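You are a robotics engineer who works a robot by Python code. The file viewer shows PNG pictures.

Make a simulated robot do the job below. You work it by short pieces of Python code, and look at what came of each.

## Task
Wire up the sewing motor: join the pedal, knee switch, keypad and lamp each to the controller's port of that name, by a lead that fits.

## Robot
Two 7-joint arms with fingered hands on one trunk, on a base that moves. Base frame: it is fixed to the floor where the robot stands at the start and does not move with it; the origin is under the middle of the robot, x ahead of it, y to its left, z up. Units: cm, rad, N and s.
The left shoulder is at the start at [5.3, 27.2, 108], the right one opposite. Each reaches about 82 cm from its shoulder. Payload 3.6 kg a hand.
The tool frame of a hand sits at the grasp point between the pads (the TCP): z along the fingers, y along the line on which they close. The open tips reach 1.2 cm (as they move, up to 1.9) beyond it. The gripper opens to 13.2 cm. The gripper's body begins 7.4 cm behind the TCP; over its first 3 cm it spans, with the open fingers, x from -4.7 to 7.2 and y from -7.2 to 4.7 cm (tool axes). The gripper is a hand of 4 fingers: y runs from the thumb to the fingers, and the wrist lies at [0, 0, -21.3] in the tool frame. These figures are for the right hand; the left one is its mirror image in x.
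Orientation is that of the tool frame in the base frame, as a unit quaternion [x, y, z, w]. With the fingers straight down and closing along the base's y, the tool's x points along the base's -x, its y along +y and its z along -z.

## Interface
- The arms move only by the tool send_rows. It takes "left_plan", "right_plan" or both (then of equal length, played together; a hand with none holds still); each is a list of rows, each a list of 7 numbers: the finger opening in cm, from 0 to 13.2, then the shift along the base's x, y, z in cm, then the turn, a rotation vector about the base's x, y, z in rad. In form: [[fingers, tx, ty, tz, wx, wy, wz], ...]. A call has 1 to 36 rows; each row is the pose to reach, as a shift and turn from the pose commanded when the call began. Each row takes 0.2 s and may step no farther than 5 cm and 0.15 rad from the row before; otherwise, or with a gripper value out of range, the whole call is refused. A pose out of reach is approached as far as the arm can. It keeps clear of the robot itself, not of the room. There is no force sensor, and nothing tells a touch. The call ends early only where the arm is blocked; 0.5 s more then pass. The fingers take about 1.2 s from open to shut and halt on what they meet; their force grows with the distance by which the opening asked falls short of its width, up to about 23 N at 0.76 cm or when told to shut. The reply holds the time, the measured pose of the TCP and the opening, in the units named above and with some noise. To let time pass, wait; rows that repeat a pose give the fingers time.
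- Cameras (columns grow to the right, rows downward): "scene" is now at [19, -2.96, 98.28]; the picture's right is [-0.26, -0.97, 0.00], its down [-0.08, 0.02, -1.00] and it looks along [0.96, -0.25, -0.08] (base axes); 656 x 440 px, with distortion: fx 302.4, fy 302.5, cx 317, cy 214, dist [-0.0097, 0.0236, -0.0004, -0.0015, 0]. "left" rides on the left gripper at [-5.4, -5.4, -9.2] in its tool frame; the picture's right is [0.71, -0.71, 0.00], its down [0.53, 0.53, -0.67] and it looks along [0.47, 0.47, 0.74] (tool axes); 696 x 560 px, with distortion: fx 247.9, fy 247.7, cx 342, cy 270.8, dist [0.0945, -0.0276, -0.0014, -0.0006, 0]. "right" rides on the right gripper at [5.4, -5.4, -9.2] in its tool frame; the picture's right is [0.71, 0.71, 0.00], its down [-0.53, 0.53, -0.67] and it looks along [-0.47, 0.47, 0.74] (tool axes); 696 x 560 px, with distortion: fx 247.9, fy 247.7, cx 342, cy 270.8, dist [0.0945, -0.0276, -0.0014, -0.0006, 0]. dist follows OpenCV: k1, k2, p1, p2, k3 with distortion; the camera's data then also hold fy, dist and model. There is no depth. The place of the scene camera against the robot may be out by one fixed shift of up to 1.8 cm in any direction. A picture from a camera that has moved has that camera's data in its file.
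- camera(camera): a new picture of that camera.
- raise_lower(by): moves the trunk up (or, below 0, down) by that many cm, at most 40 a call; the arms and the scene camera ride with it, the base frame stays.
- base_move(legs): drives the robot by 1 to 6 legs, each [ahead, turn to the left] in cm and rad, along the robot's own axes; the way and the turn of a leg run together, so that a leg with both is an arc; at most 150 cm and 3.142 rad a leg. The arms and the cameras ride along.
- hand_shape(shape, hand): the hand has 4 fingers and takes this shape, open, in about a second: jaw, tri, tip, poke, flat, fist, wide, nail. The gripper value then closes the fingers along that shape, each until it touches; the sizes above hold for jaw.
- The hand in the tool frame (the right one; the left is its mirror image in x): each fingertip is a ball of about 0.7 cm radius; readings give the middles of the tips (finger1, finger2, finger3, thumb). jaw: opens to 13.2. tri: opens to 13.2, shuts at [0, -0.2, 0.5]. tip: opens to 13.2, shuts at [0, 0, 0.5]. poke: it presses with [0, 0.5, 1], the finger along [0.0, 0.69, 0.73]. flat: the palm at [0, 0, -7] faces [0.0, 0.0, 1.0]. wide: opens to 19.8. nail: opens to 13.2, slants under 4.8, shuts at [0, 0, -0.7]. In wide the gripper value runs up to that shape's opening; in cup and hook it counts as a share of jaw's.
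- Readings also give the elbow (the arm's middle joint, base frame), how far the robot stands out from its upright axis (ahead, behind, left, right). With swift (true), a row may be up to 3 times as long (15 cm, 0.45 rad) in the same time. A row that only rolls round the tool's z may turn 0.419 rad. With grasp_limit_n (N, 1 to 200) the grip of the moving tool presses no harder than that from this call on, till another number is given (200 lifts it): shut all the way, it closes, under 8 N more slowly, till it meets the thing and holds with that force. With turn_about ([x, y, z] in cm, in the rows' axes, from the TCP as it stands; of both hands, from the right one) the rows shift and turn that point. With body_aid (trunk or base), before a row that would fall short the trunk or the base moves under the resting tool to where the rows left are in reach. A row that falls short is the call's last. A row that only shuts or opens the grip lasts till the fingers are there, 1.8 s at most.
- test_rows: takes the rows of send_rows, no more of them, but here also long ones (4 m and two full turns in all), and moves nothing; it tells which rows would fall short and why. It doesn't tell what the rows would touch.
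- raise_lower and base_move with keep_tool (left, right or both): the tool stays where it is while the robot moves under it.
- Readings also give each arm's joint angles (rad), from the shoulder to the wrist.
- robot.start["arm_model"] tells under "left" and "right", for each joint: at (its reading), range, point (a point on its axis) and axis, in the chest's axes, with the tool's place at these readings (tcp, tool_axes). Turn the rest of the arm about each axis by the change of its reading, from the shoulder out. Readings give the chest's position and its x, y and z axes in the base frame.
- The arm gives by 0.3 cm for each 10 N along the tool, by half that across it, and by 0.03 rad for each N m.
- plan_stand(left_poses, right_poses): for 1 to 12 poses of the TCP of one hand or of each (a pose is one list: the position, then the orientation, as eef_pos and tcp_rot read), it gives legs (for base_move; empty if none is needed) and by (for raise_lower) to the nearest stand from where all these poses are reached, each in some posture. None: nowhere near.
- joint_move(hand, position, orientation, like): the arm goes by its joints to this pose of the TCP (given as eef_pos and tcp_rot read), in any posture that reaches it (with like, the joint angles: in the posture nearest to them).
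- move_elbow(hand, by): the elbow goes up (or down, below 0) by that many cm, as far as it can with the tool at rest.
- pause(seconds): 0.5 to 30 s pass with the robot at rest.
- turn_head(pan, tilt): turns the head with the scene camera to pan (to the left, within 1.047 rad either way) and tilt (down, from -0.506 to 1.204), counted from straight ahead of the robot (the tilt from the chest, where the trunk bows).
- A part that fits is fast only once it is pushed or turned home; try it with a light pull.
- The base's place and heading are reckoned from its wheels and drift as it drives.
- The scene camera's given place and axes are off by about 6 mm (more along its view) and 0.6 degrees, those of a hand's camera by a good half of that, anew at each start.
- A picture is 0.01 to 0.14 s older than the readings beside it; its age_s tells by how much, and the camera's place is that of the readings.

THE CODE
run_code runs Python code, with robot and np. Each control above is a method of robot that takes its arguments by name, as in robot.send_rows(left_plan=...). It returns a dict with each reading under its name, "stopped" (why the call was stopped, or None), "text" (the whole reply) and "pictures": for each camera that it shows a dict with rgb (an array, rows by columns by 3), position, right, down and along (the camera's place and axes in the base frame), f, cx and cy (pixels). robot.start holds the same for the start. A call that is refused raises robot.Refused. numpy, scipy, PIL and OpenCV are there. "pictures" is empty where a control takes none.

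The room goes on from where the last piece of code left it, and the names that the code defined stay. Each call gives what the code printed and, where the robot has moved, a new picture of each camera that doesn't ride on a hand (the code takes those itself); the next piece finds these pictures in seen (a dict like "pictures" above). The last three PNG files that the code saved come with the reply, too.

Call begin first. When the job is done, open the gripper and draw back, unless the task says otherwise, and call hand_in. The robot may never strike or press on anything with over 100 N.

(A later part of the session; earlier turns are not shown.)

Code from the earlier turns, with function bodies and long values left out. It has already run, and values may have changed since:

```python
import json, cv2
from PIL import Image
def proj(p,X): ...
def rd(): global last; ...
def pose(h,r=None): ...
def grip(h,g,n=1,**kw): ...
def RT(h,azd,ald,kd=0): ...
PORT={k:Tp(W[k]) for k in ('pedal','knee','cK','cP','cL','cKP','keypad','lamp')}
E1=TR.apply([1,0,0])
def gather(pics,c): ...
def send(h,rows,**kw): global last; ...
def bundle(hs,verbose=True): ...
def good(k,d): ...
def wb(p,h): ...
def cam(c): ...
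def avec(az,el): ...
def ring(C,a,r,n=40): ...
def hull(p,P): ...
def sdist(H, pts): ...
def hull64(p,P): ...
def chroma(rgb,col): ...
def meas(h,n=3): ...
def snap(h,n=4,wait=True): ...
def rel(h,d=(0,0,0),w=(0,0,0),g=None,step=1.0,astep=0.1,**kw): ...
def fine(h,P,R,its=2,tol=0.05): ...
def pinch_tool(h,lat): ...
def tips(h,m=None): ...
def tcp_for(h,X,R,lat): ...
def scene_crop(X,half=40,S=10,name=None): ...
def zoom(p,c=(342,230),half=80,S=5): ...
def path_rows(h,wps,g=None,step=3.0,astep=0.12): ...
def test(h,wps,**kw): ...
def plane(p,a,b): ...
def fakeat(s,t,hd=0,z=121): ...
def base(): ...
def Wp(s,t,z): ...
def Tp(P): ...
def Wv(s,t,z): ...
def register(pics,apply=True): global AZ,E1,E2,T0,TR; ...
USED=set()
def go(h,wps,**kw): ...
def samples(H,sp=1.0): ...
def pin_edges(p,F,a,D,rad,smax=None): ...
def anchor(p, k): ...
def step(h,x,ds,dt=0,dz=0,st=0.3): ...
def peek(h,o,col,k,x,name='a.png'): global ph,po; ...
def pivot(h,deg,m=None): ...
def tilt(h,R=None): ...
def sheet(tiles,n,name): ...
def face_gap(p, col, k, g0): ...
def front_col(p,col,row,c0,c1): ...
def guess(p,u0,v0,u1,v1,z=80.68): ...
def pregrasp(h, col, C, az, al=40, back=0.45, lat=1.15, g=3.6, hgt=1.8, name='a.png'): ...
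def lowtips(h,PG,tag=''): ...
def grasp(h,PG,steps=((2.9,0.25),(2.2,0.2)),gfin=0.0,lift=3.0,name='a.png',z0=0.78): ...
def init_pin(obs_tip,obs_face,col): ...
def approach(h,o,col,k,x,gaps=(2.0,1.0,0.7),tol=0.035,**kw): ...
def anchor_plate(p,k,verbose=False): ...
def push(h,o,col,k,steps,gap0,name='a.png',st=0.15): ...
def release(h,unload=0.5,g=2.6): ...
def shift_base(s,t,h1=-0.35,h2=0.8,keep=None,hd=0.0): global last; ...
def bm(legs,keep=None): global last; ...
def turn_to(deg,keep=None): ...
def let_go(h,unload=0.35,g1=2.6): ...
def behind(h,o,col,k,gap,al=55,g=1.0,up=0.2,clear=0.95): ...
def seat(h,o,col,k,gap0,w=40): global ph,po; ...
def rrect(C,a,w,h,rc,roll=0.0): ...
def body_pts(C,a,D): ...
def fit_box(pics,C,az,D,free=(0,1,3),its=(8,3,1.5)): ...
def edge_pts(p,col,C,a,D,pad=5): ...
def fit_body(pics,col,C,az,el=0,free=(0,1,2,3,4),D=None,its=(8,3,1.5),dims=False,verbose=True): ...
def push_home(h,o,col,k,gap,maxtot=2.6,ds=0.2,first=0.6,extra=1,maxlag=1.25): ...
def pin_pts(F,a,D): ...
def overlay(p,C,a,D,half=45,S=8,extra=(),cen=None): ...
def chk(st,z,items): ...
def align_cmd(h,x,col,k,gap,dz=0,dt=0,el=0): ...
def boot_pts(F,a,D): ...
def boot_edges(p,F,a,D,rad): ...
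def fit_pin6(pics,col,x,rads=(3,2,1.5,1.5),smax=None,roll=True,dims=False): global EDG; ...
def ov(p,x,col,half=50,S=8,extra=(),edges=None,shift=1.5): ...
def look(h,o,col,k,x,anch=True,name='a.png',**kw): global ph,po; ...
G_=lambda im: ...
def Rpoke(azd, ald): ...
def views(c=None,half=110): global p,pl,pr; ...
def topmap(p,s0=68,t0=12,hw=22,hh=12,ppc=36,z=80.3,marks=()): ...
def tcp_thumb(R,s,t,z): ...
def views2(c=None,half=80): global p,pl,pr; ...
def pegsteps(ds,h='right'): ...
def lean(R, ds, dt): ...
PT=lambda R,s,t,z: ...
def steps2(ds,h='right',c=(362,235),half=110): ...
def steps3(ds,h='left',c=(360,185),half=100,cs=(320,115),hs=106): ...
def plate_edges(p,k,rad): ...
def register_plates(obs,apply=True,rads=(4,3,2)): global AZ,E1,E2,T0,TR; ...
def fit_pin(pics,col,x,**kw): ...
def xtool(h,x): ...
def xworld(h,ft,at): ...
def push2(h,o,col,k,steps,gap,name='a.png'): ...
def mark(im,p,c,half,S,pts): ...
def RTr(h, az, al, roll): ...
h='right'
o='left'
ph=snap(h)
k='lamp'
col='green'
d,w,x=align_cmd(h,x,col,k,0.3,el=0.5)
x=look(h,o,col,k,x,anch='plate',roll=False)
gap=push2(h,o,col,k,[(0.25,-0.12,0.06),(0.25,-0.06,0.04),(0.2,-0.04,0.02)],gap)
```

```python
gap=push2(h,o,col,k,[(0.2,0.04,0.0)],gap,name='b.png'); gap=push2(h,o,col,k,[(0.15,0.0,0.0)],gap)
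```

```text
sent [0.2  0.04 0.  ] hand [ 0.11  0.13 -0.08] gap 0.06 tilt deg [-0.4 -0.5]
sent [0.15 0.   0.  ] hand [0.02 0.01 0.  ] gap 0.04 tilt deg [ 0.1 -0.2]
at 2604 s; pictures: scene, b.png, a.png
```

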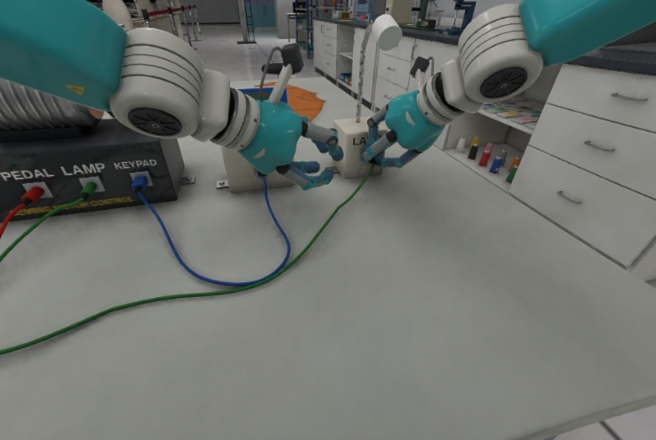

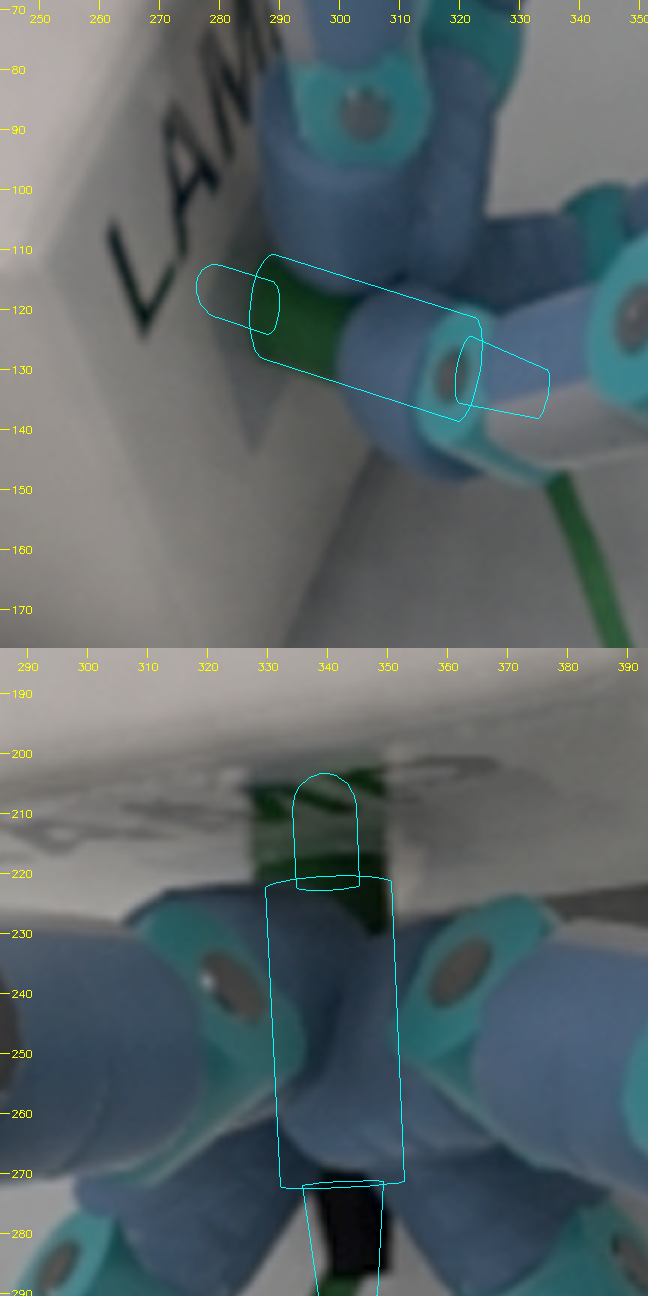

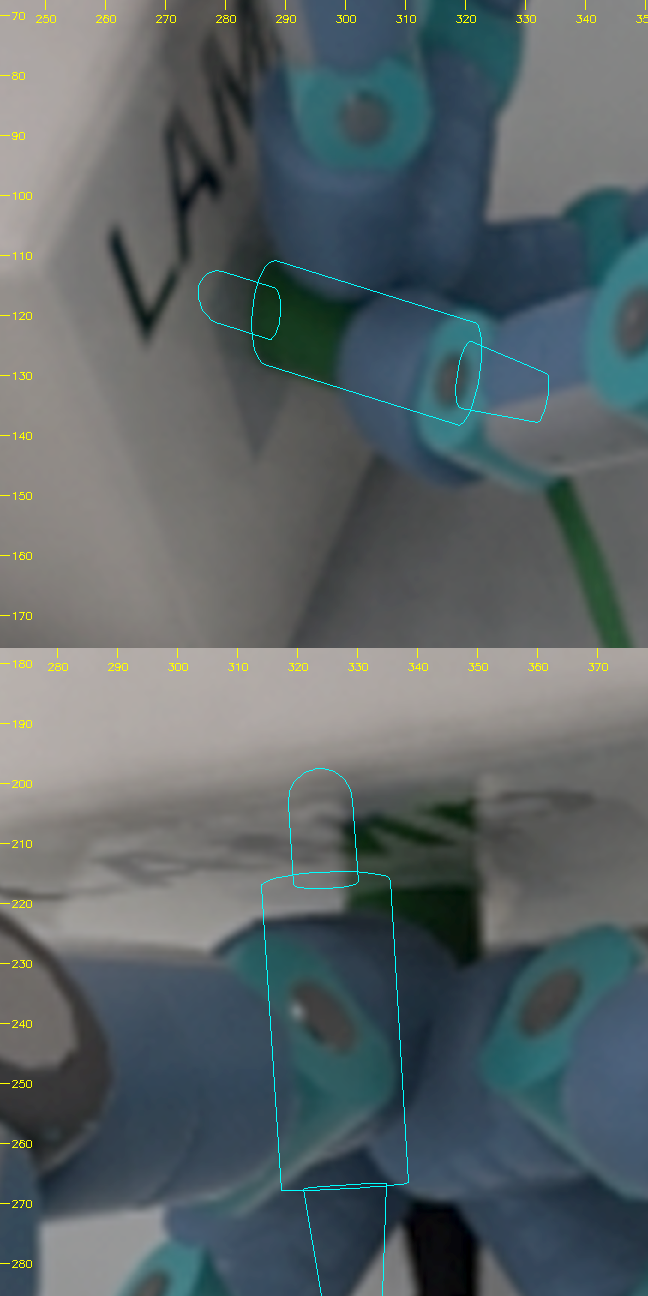

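```python
rel(h,Wv(-0.72,0.12,-0.1),step=0.15)
rel(h,Wv(-0.2,0,0),step=0.1); y,im1=seat(h,o,col,k,0,w=10); print('under a light pull',y[0])
rel(h,Wv(0.25,0,0),step=0.1)
send(h,[[1.6,*Wv(-0.1,0,0),0,0,0],[2.0,*Wv(-0.4,0,0),0,0,0],[2.5,*Wv(-0.8,0,0),0,0,0],[3.0,*Wv(-1.4,0,0),0,0,0],[3.4,*Wv(-2.0,0,0),0,0,0]])
y,im=seat(h,o,col,k,0,w=10); print(y[0],np.degrees(y[1:])); sheet([im1[0]]+im,3,'a.png'); USED.add('lamp')
```

```text
under a light pull -0.19054685932696003
0.02622796439694968 [-2.09  3.06]
at 2613 s; pictures: scene, a.png
```

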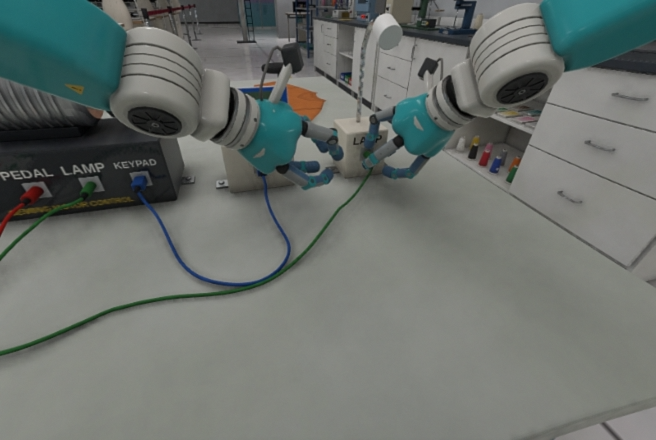

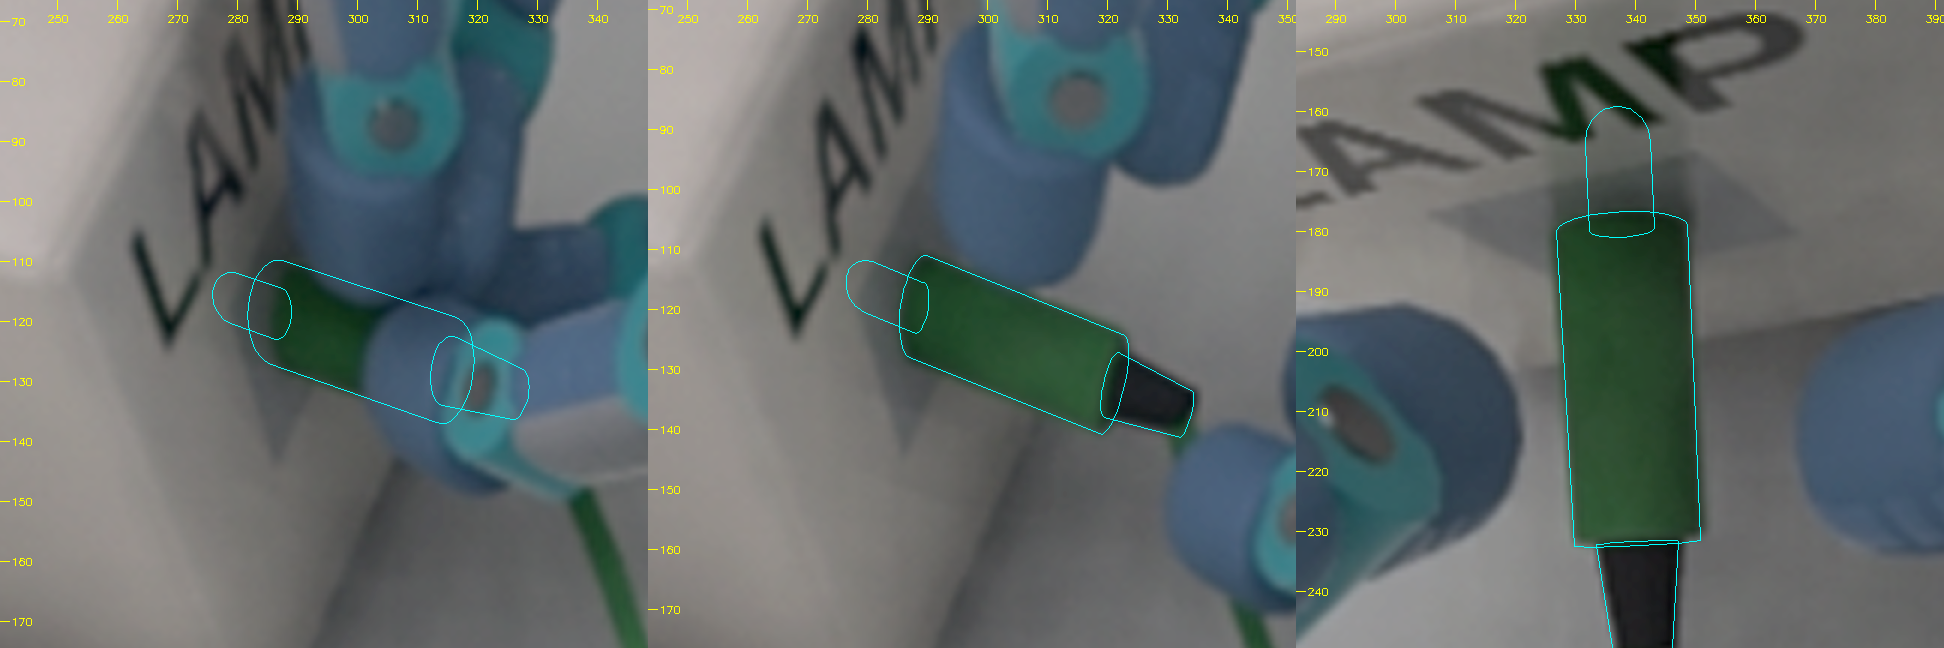

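```python
rel(h,Wv(-1.5,-0.8,1.8),step=0.5); rel(h,Wv(-8,-3,3),step=1.5)
y,im0=seat('left',None,'green','lamp',0,w=10); print('lamp',round(y[0],3))
go('left',[(Wp(80,-46,92),RT('left',-45,48)),(Wp(80,-42.2,92),RT('left',0,42)),(Wp(84.5,-42.2,89.5),RT('left',0,42))],step=2)
y,im1=seat('left',None,'blue','keypad',0,w=10); print('keypad',round(y[0],3)); z1=zoom(ph,proj(ph,Wp(*PORT['keypad'])-E1*1.0),54,6)
go('left',[(Wp(80,-40,92),RT('left',0,42)),(Wp(80,-20,92),RT('left',0,42)),(Wp(84.5,-17,90),RT('left',0,42))],step=2.5)
for col_,k_ in(('yellow','cK'),('red','cP'),('green','cL'),('blue','cKP')):
    y,im=seat('left',None,col_,k_,0,w=10); print(k_,round(y[0],3))
sheet([im0[0],z1],2,'a.png'); Image.fromarray(cv2.resize(G_(ph['rgb'][60:290,60:620]),None,fx=3.2,fy=3.2,interpolation=cv2.INTER_CUBIC)).save('b.png')
```

```text
lamp 0.12
left at [ 84.29 -42.21  89.58] err 0.23 0.008 q [1.335, 0.269, -1.368, 1.468, -2.553, 1.475, 0.867]
keypad -0.083
left at [ 84.56 -17.19  89.95] err 0.2 0.005 q [1.143, 1.037, -1.375, 2.046, -2.587, 1.264, 0.799]
cK -0.003
cP 0.113
cL -0.069
cKP -0.077
at 2627 s; pictures: scene, a.png, b.png
```

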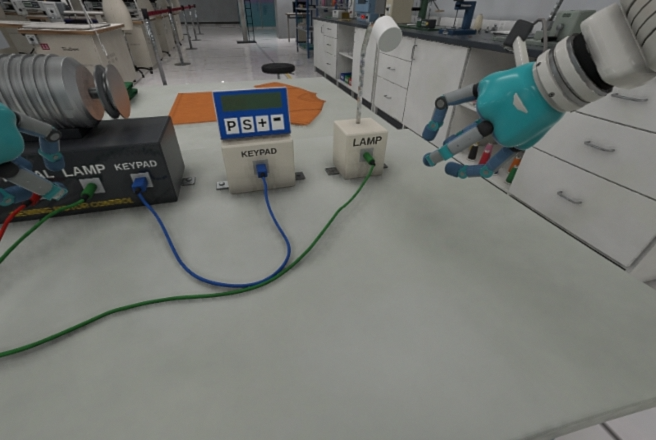

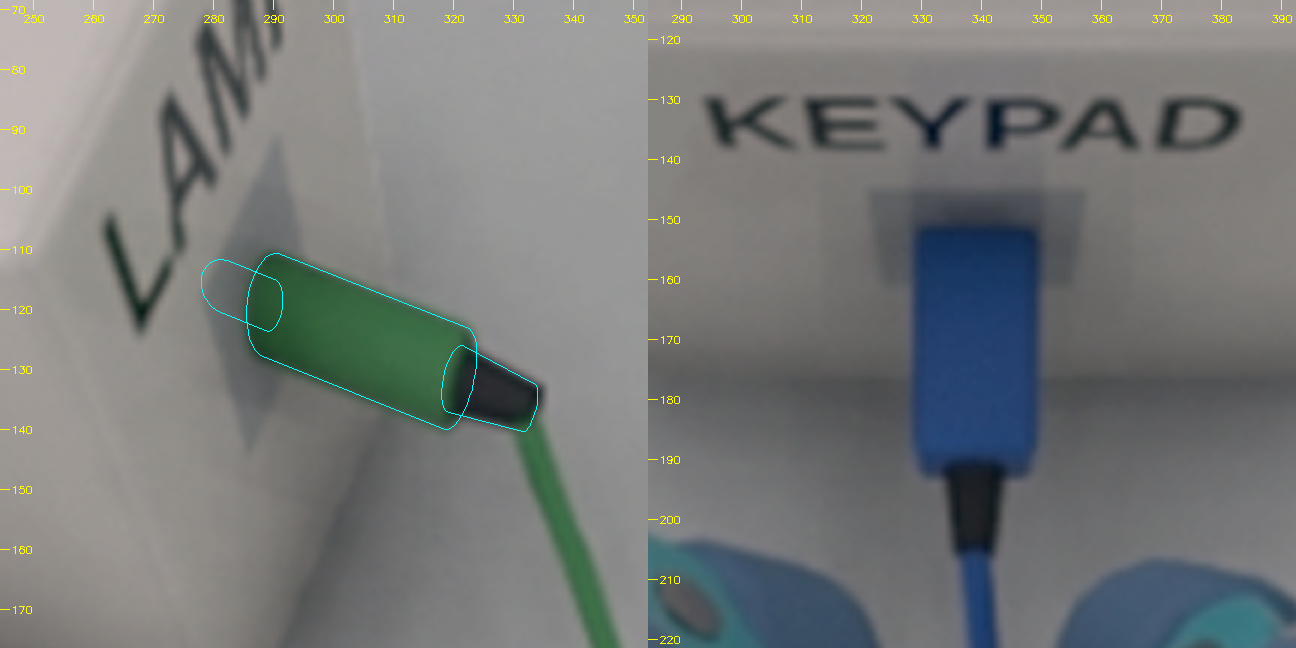

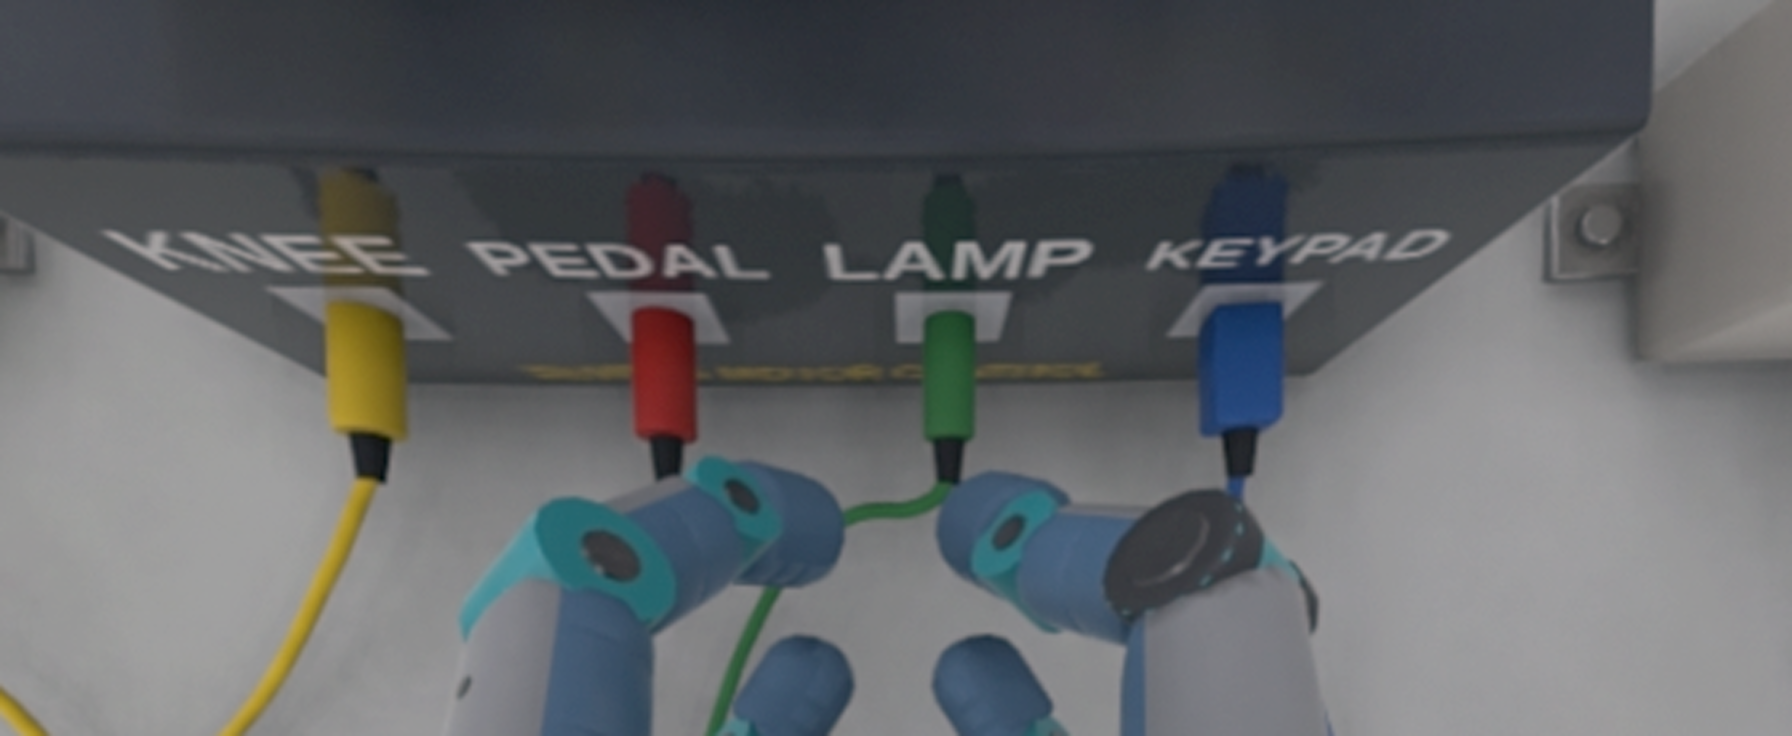

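```python
go('left',[(Wp(85,-12,90),RT('left',0,40)),(Wp(87.6,-11.95,88.6),RT('left',0,40))],step=1)
y,im=seat('left',None,'red','cP',0,w=10); print('cP',round(y[0],3)); ph=snap('left',4)
sheet([zoom(ph,proj(ph,Wp(*PORT[k_])-E1*1.0),45,7) for k_ in('cK','cP','cL')],3,'a.png')
```

```text
left at [ 87.67 -11.96  88.62] err 0.07 0.009 q [1.101, 1.131, -1.36, 1.923, -2.515, 1.068, 0.663]
cP -0.008
at 2630 s; pictures: scene, a.png
```

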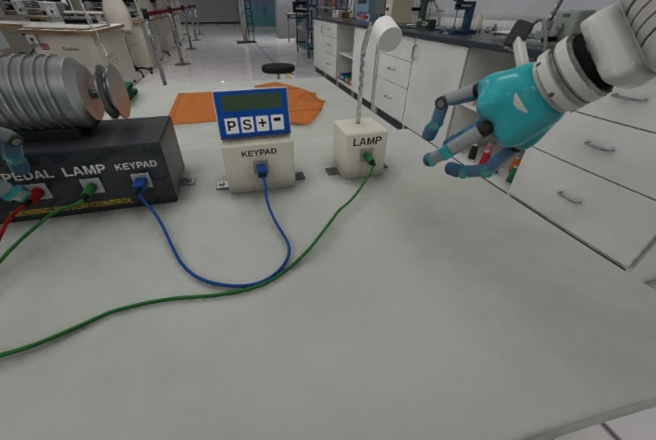

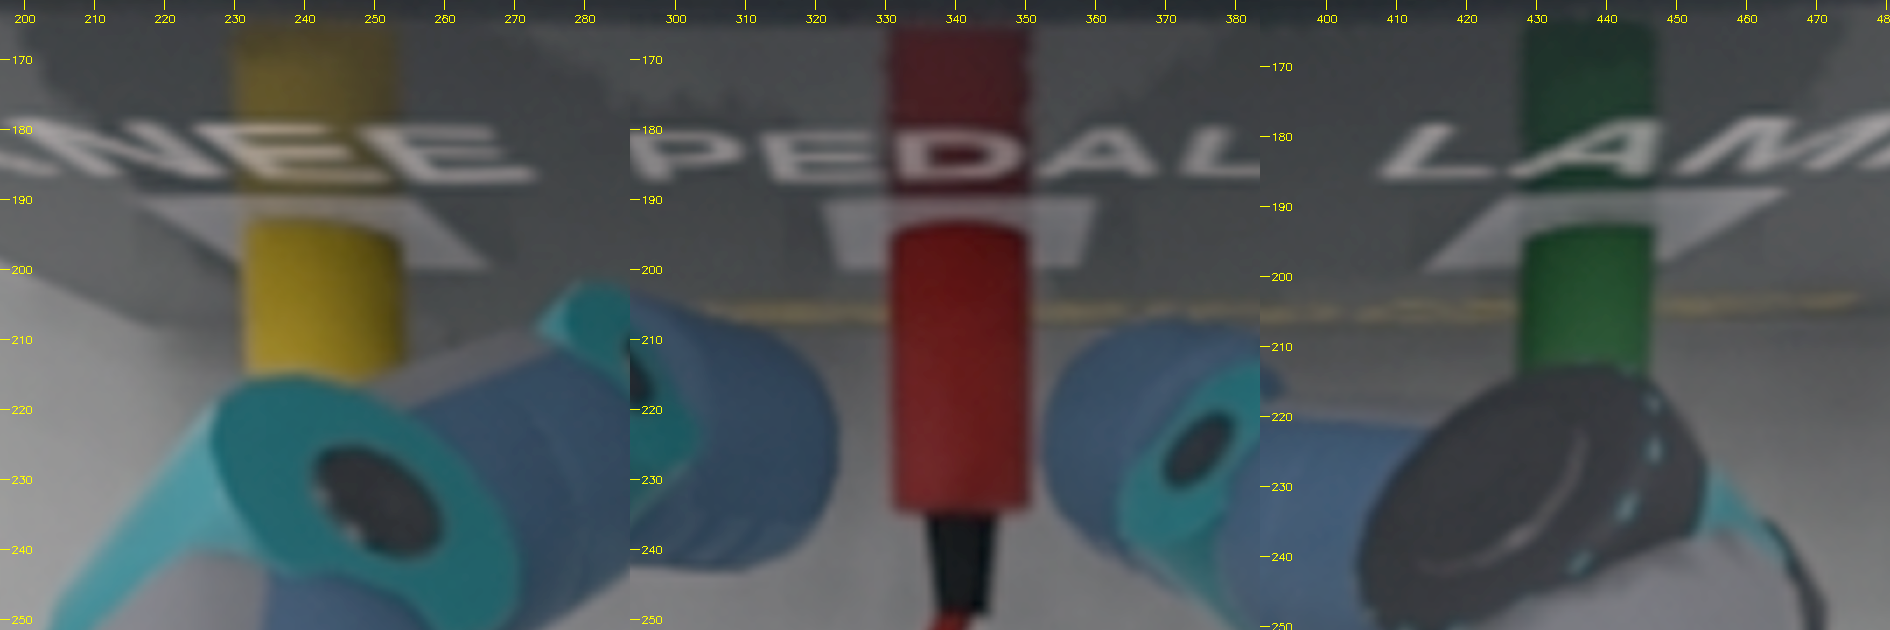

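```python
go('left',[(Wp(83,-12,92),RT('left',0,40)),(Wp(76,0,96),RT('left',0,30))],step=2)
go('right',[(Wp(75,-66,95),RT('right',0,35))],step=2)
last=robot.raise_lower(by=20); print(last['stopped'])
grip('left',13.2,n=2); grip('right',13.2,n=2)
bm([[-12,0]])
robot.pause(seconds=3)
robot.turn_head(pan=0.35,tilt=0.68); rd(); p=cam('scene')
Image.fromarray(cv2.resize(G_(p['rgb']),None,fx=2.8,fy=2.8,interpolation=cv2.INTER_CUBIC)).save('a.png')
print(Tp(pose('left')[0]),Tp(pose('right')[0]),last['left_finger_gap'],last['right_finger_gap'])
s0=robot.start['pictures']['scene']; Image.fromarray(cv2.resize(s0['rgb'],None,fx=2.5,fy=2.5,interpolation=cv2.INTER_CUBIC)).save('b.png')
```

```text
left at [76.11  0.25 96.06] err 0.28 0.008 q [1.094, 1.719, -1.309, 2.297, -2.101, 0.965, 0.408]
right at [ 74.95 -65.94  94.98] err 0.09 0.004 q [1.669, 1.211, -1.881, 2.213, 0.826, -0.937, -2.342]
None
base [ 17.92 -34.37] -6.1 None [] L [ 64.13   1.81 116.07] R [ 63.53 -64.31 114.84]
[ 64.11   1.81 115.95] [ 63.32 -64.23 115.05] 13.18 13.04
at 2647 s; pictures: scene, a.png, b.png
```

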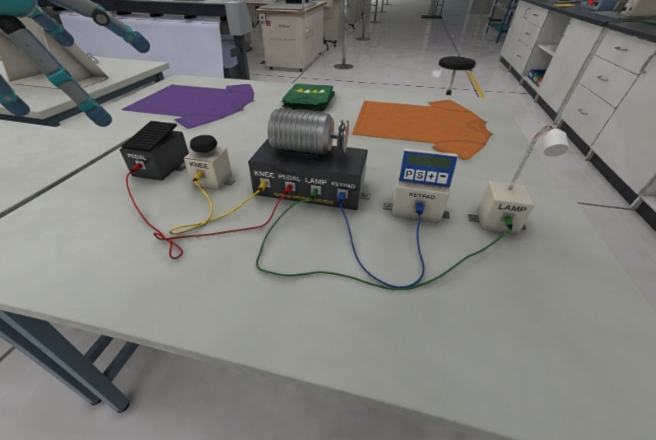

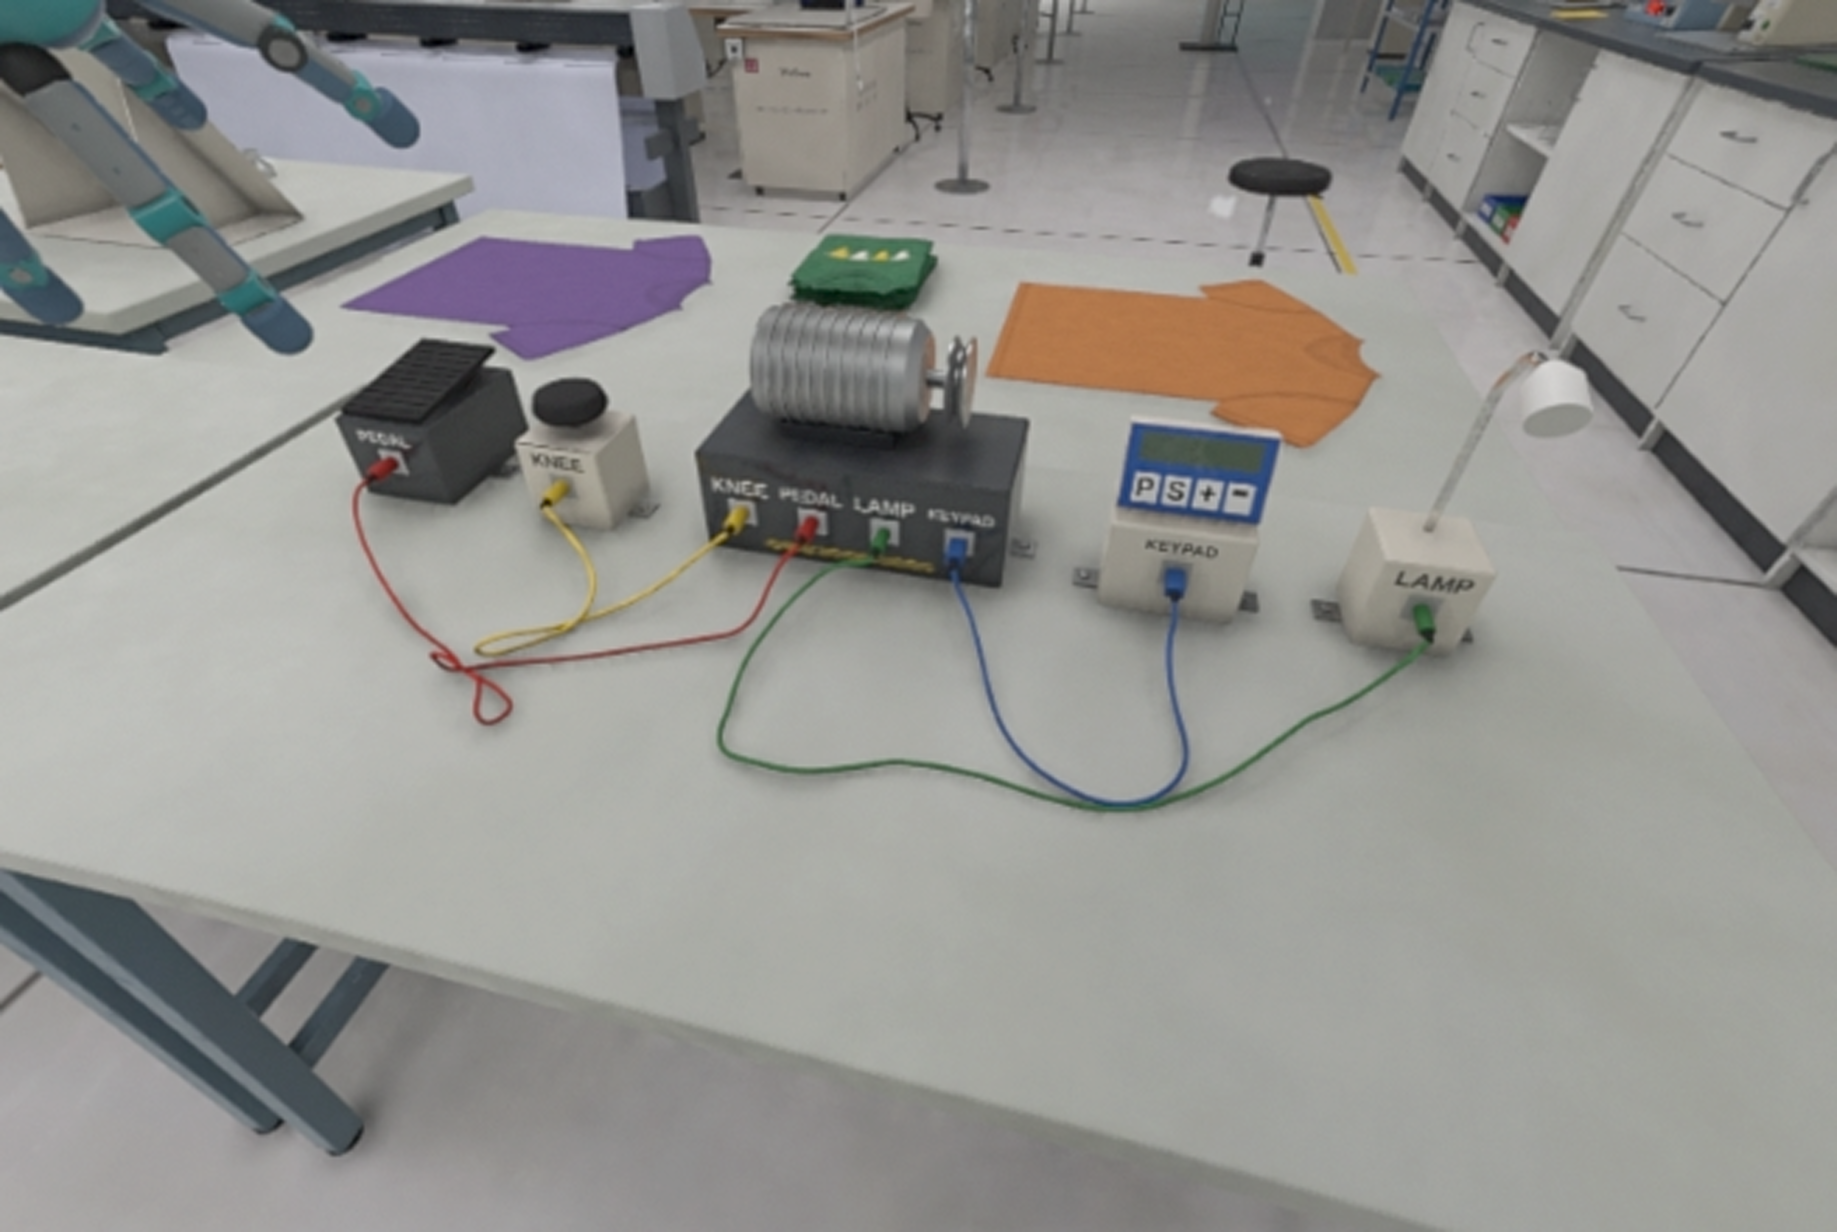

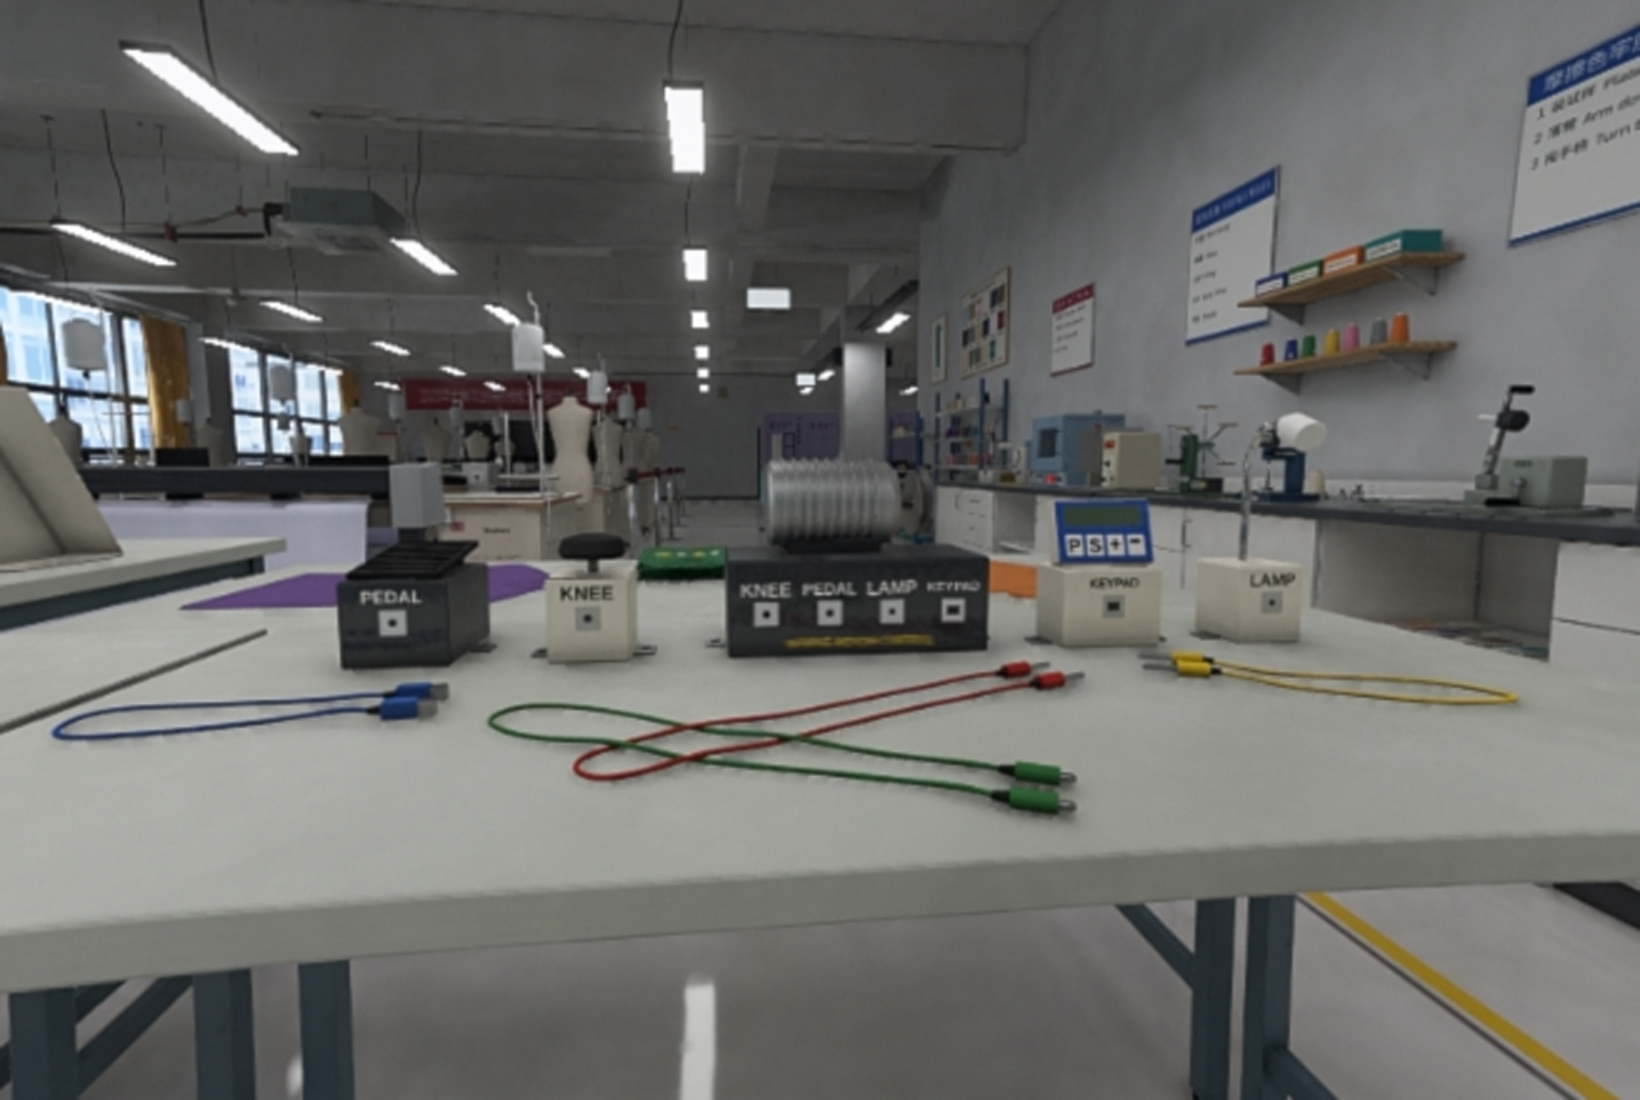

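Request:
hand_in()

```text
Handed in.
```

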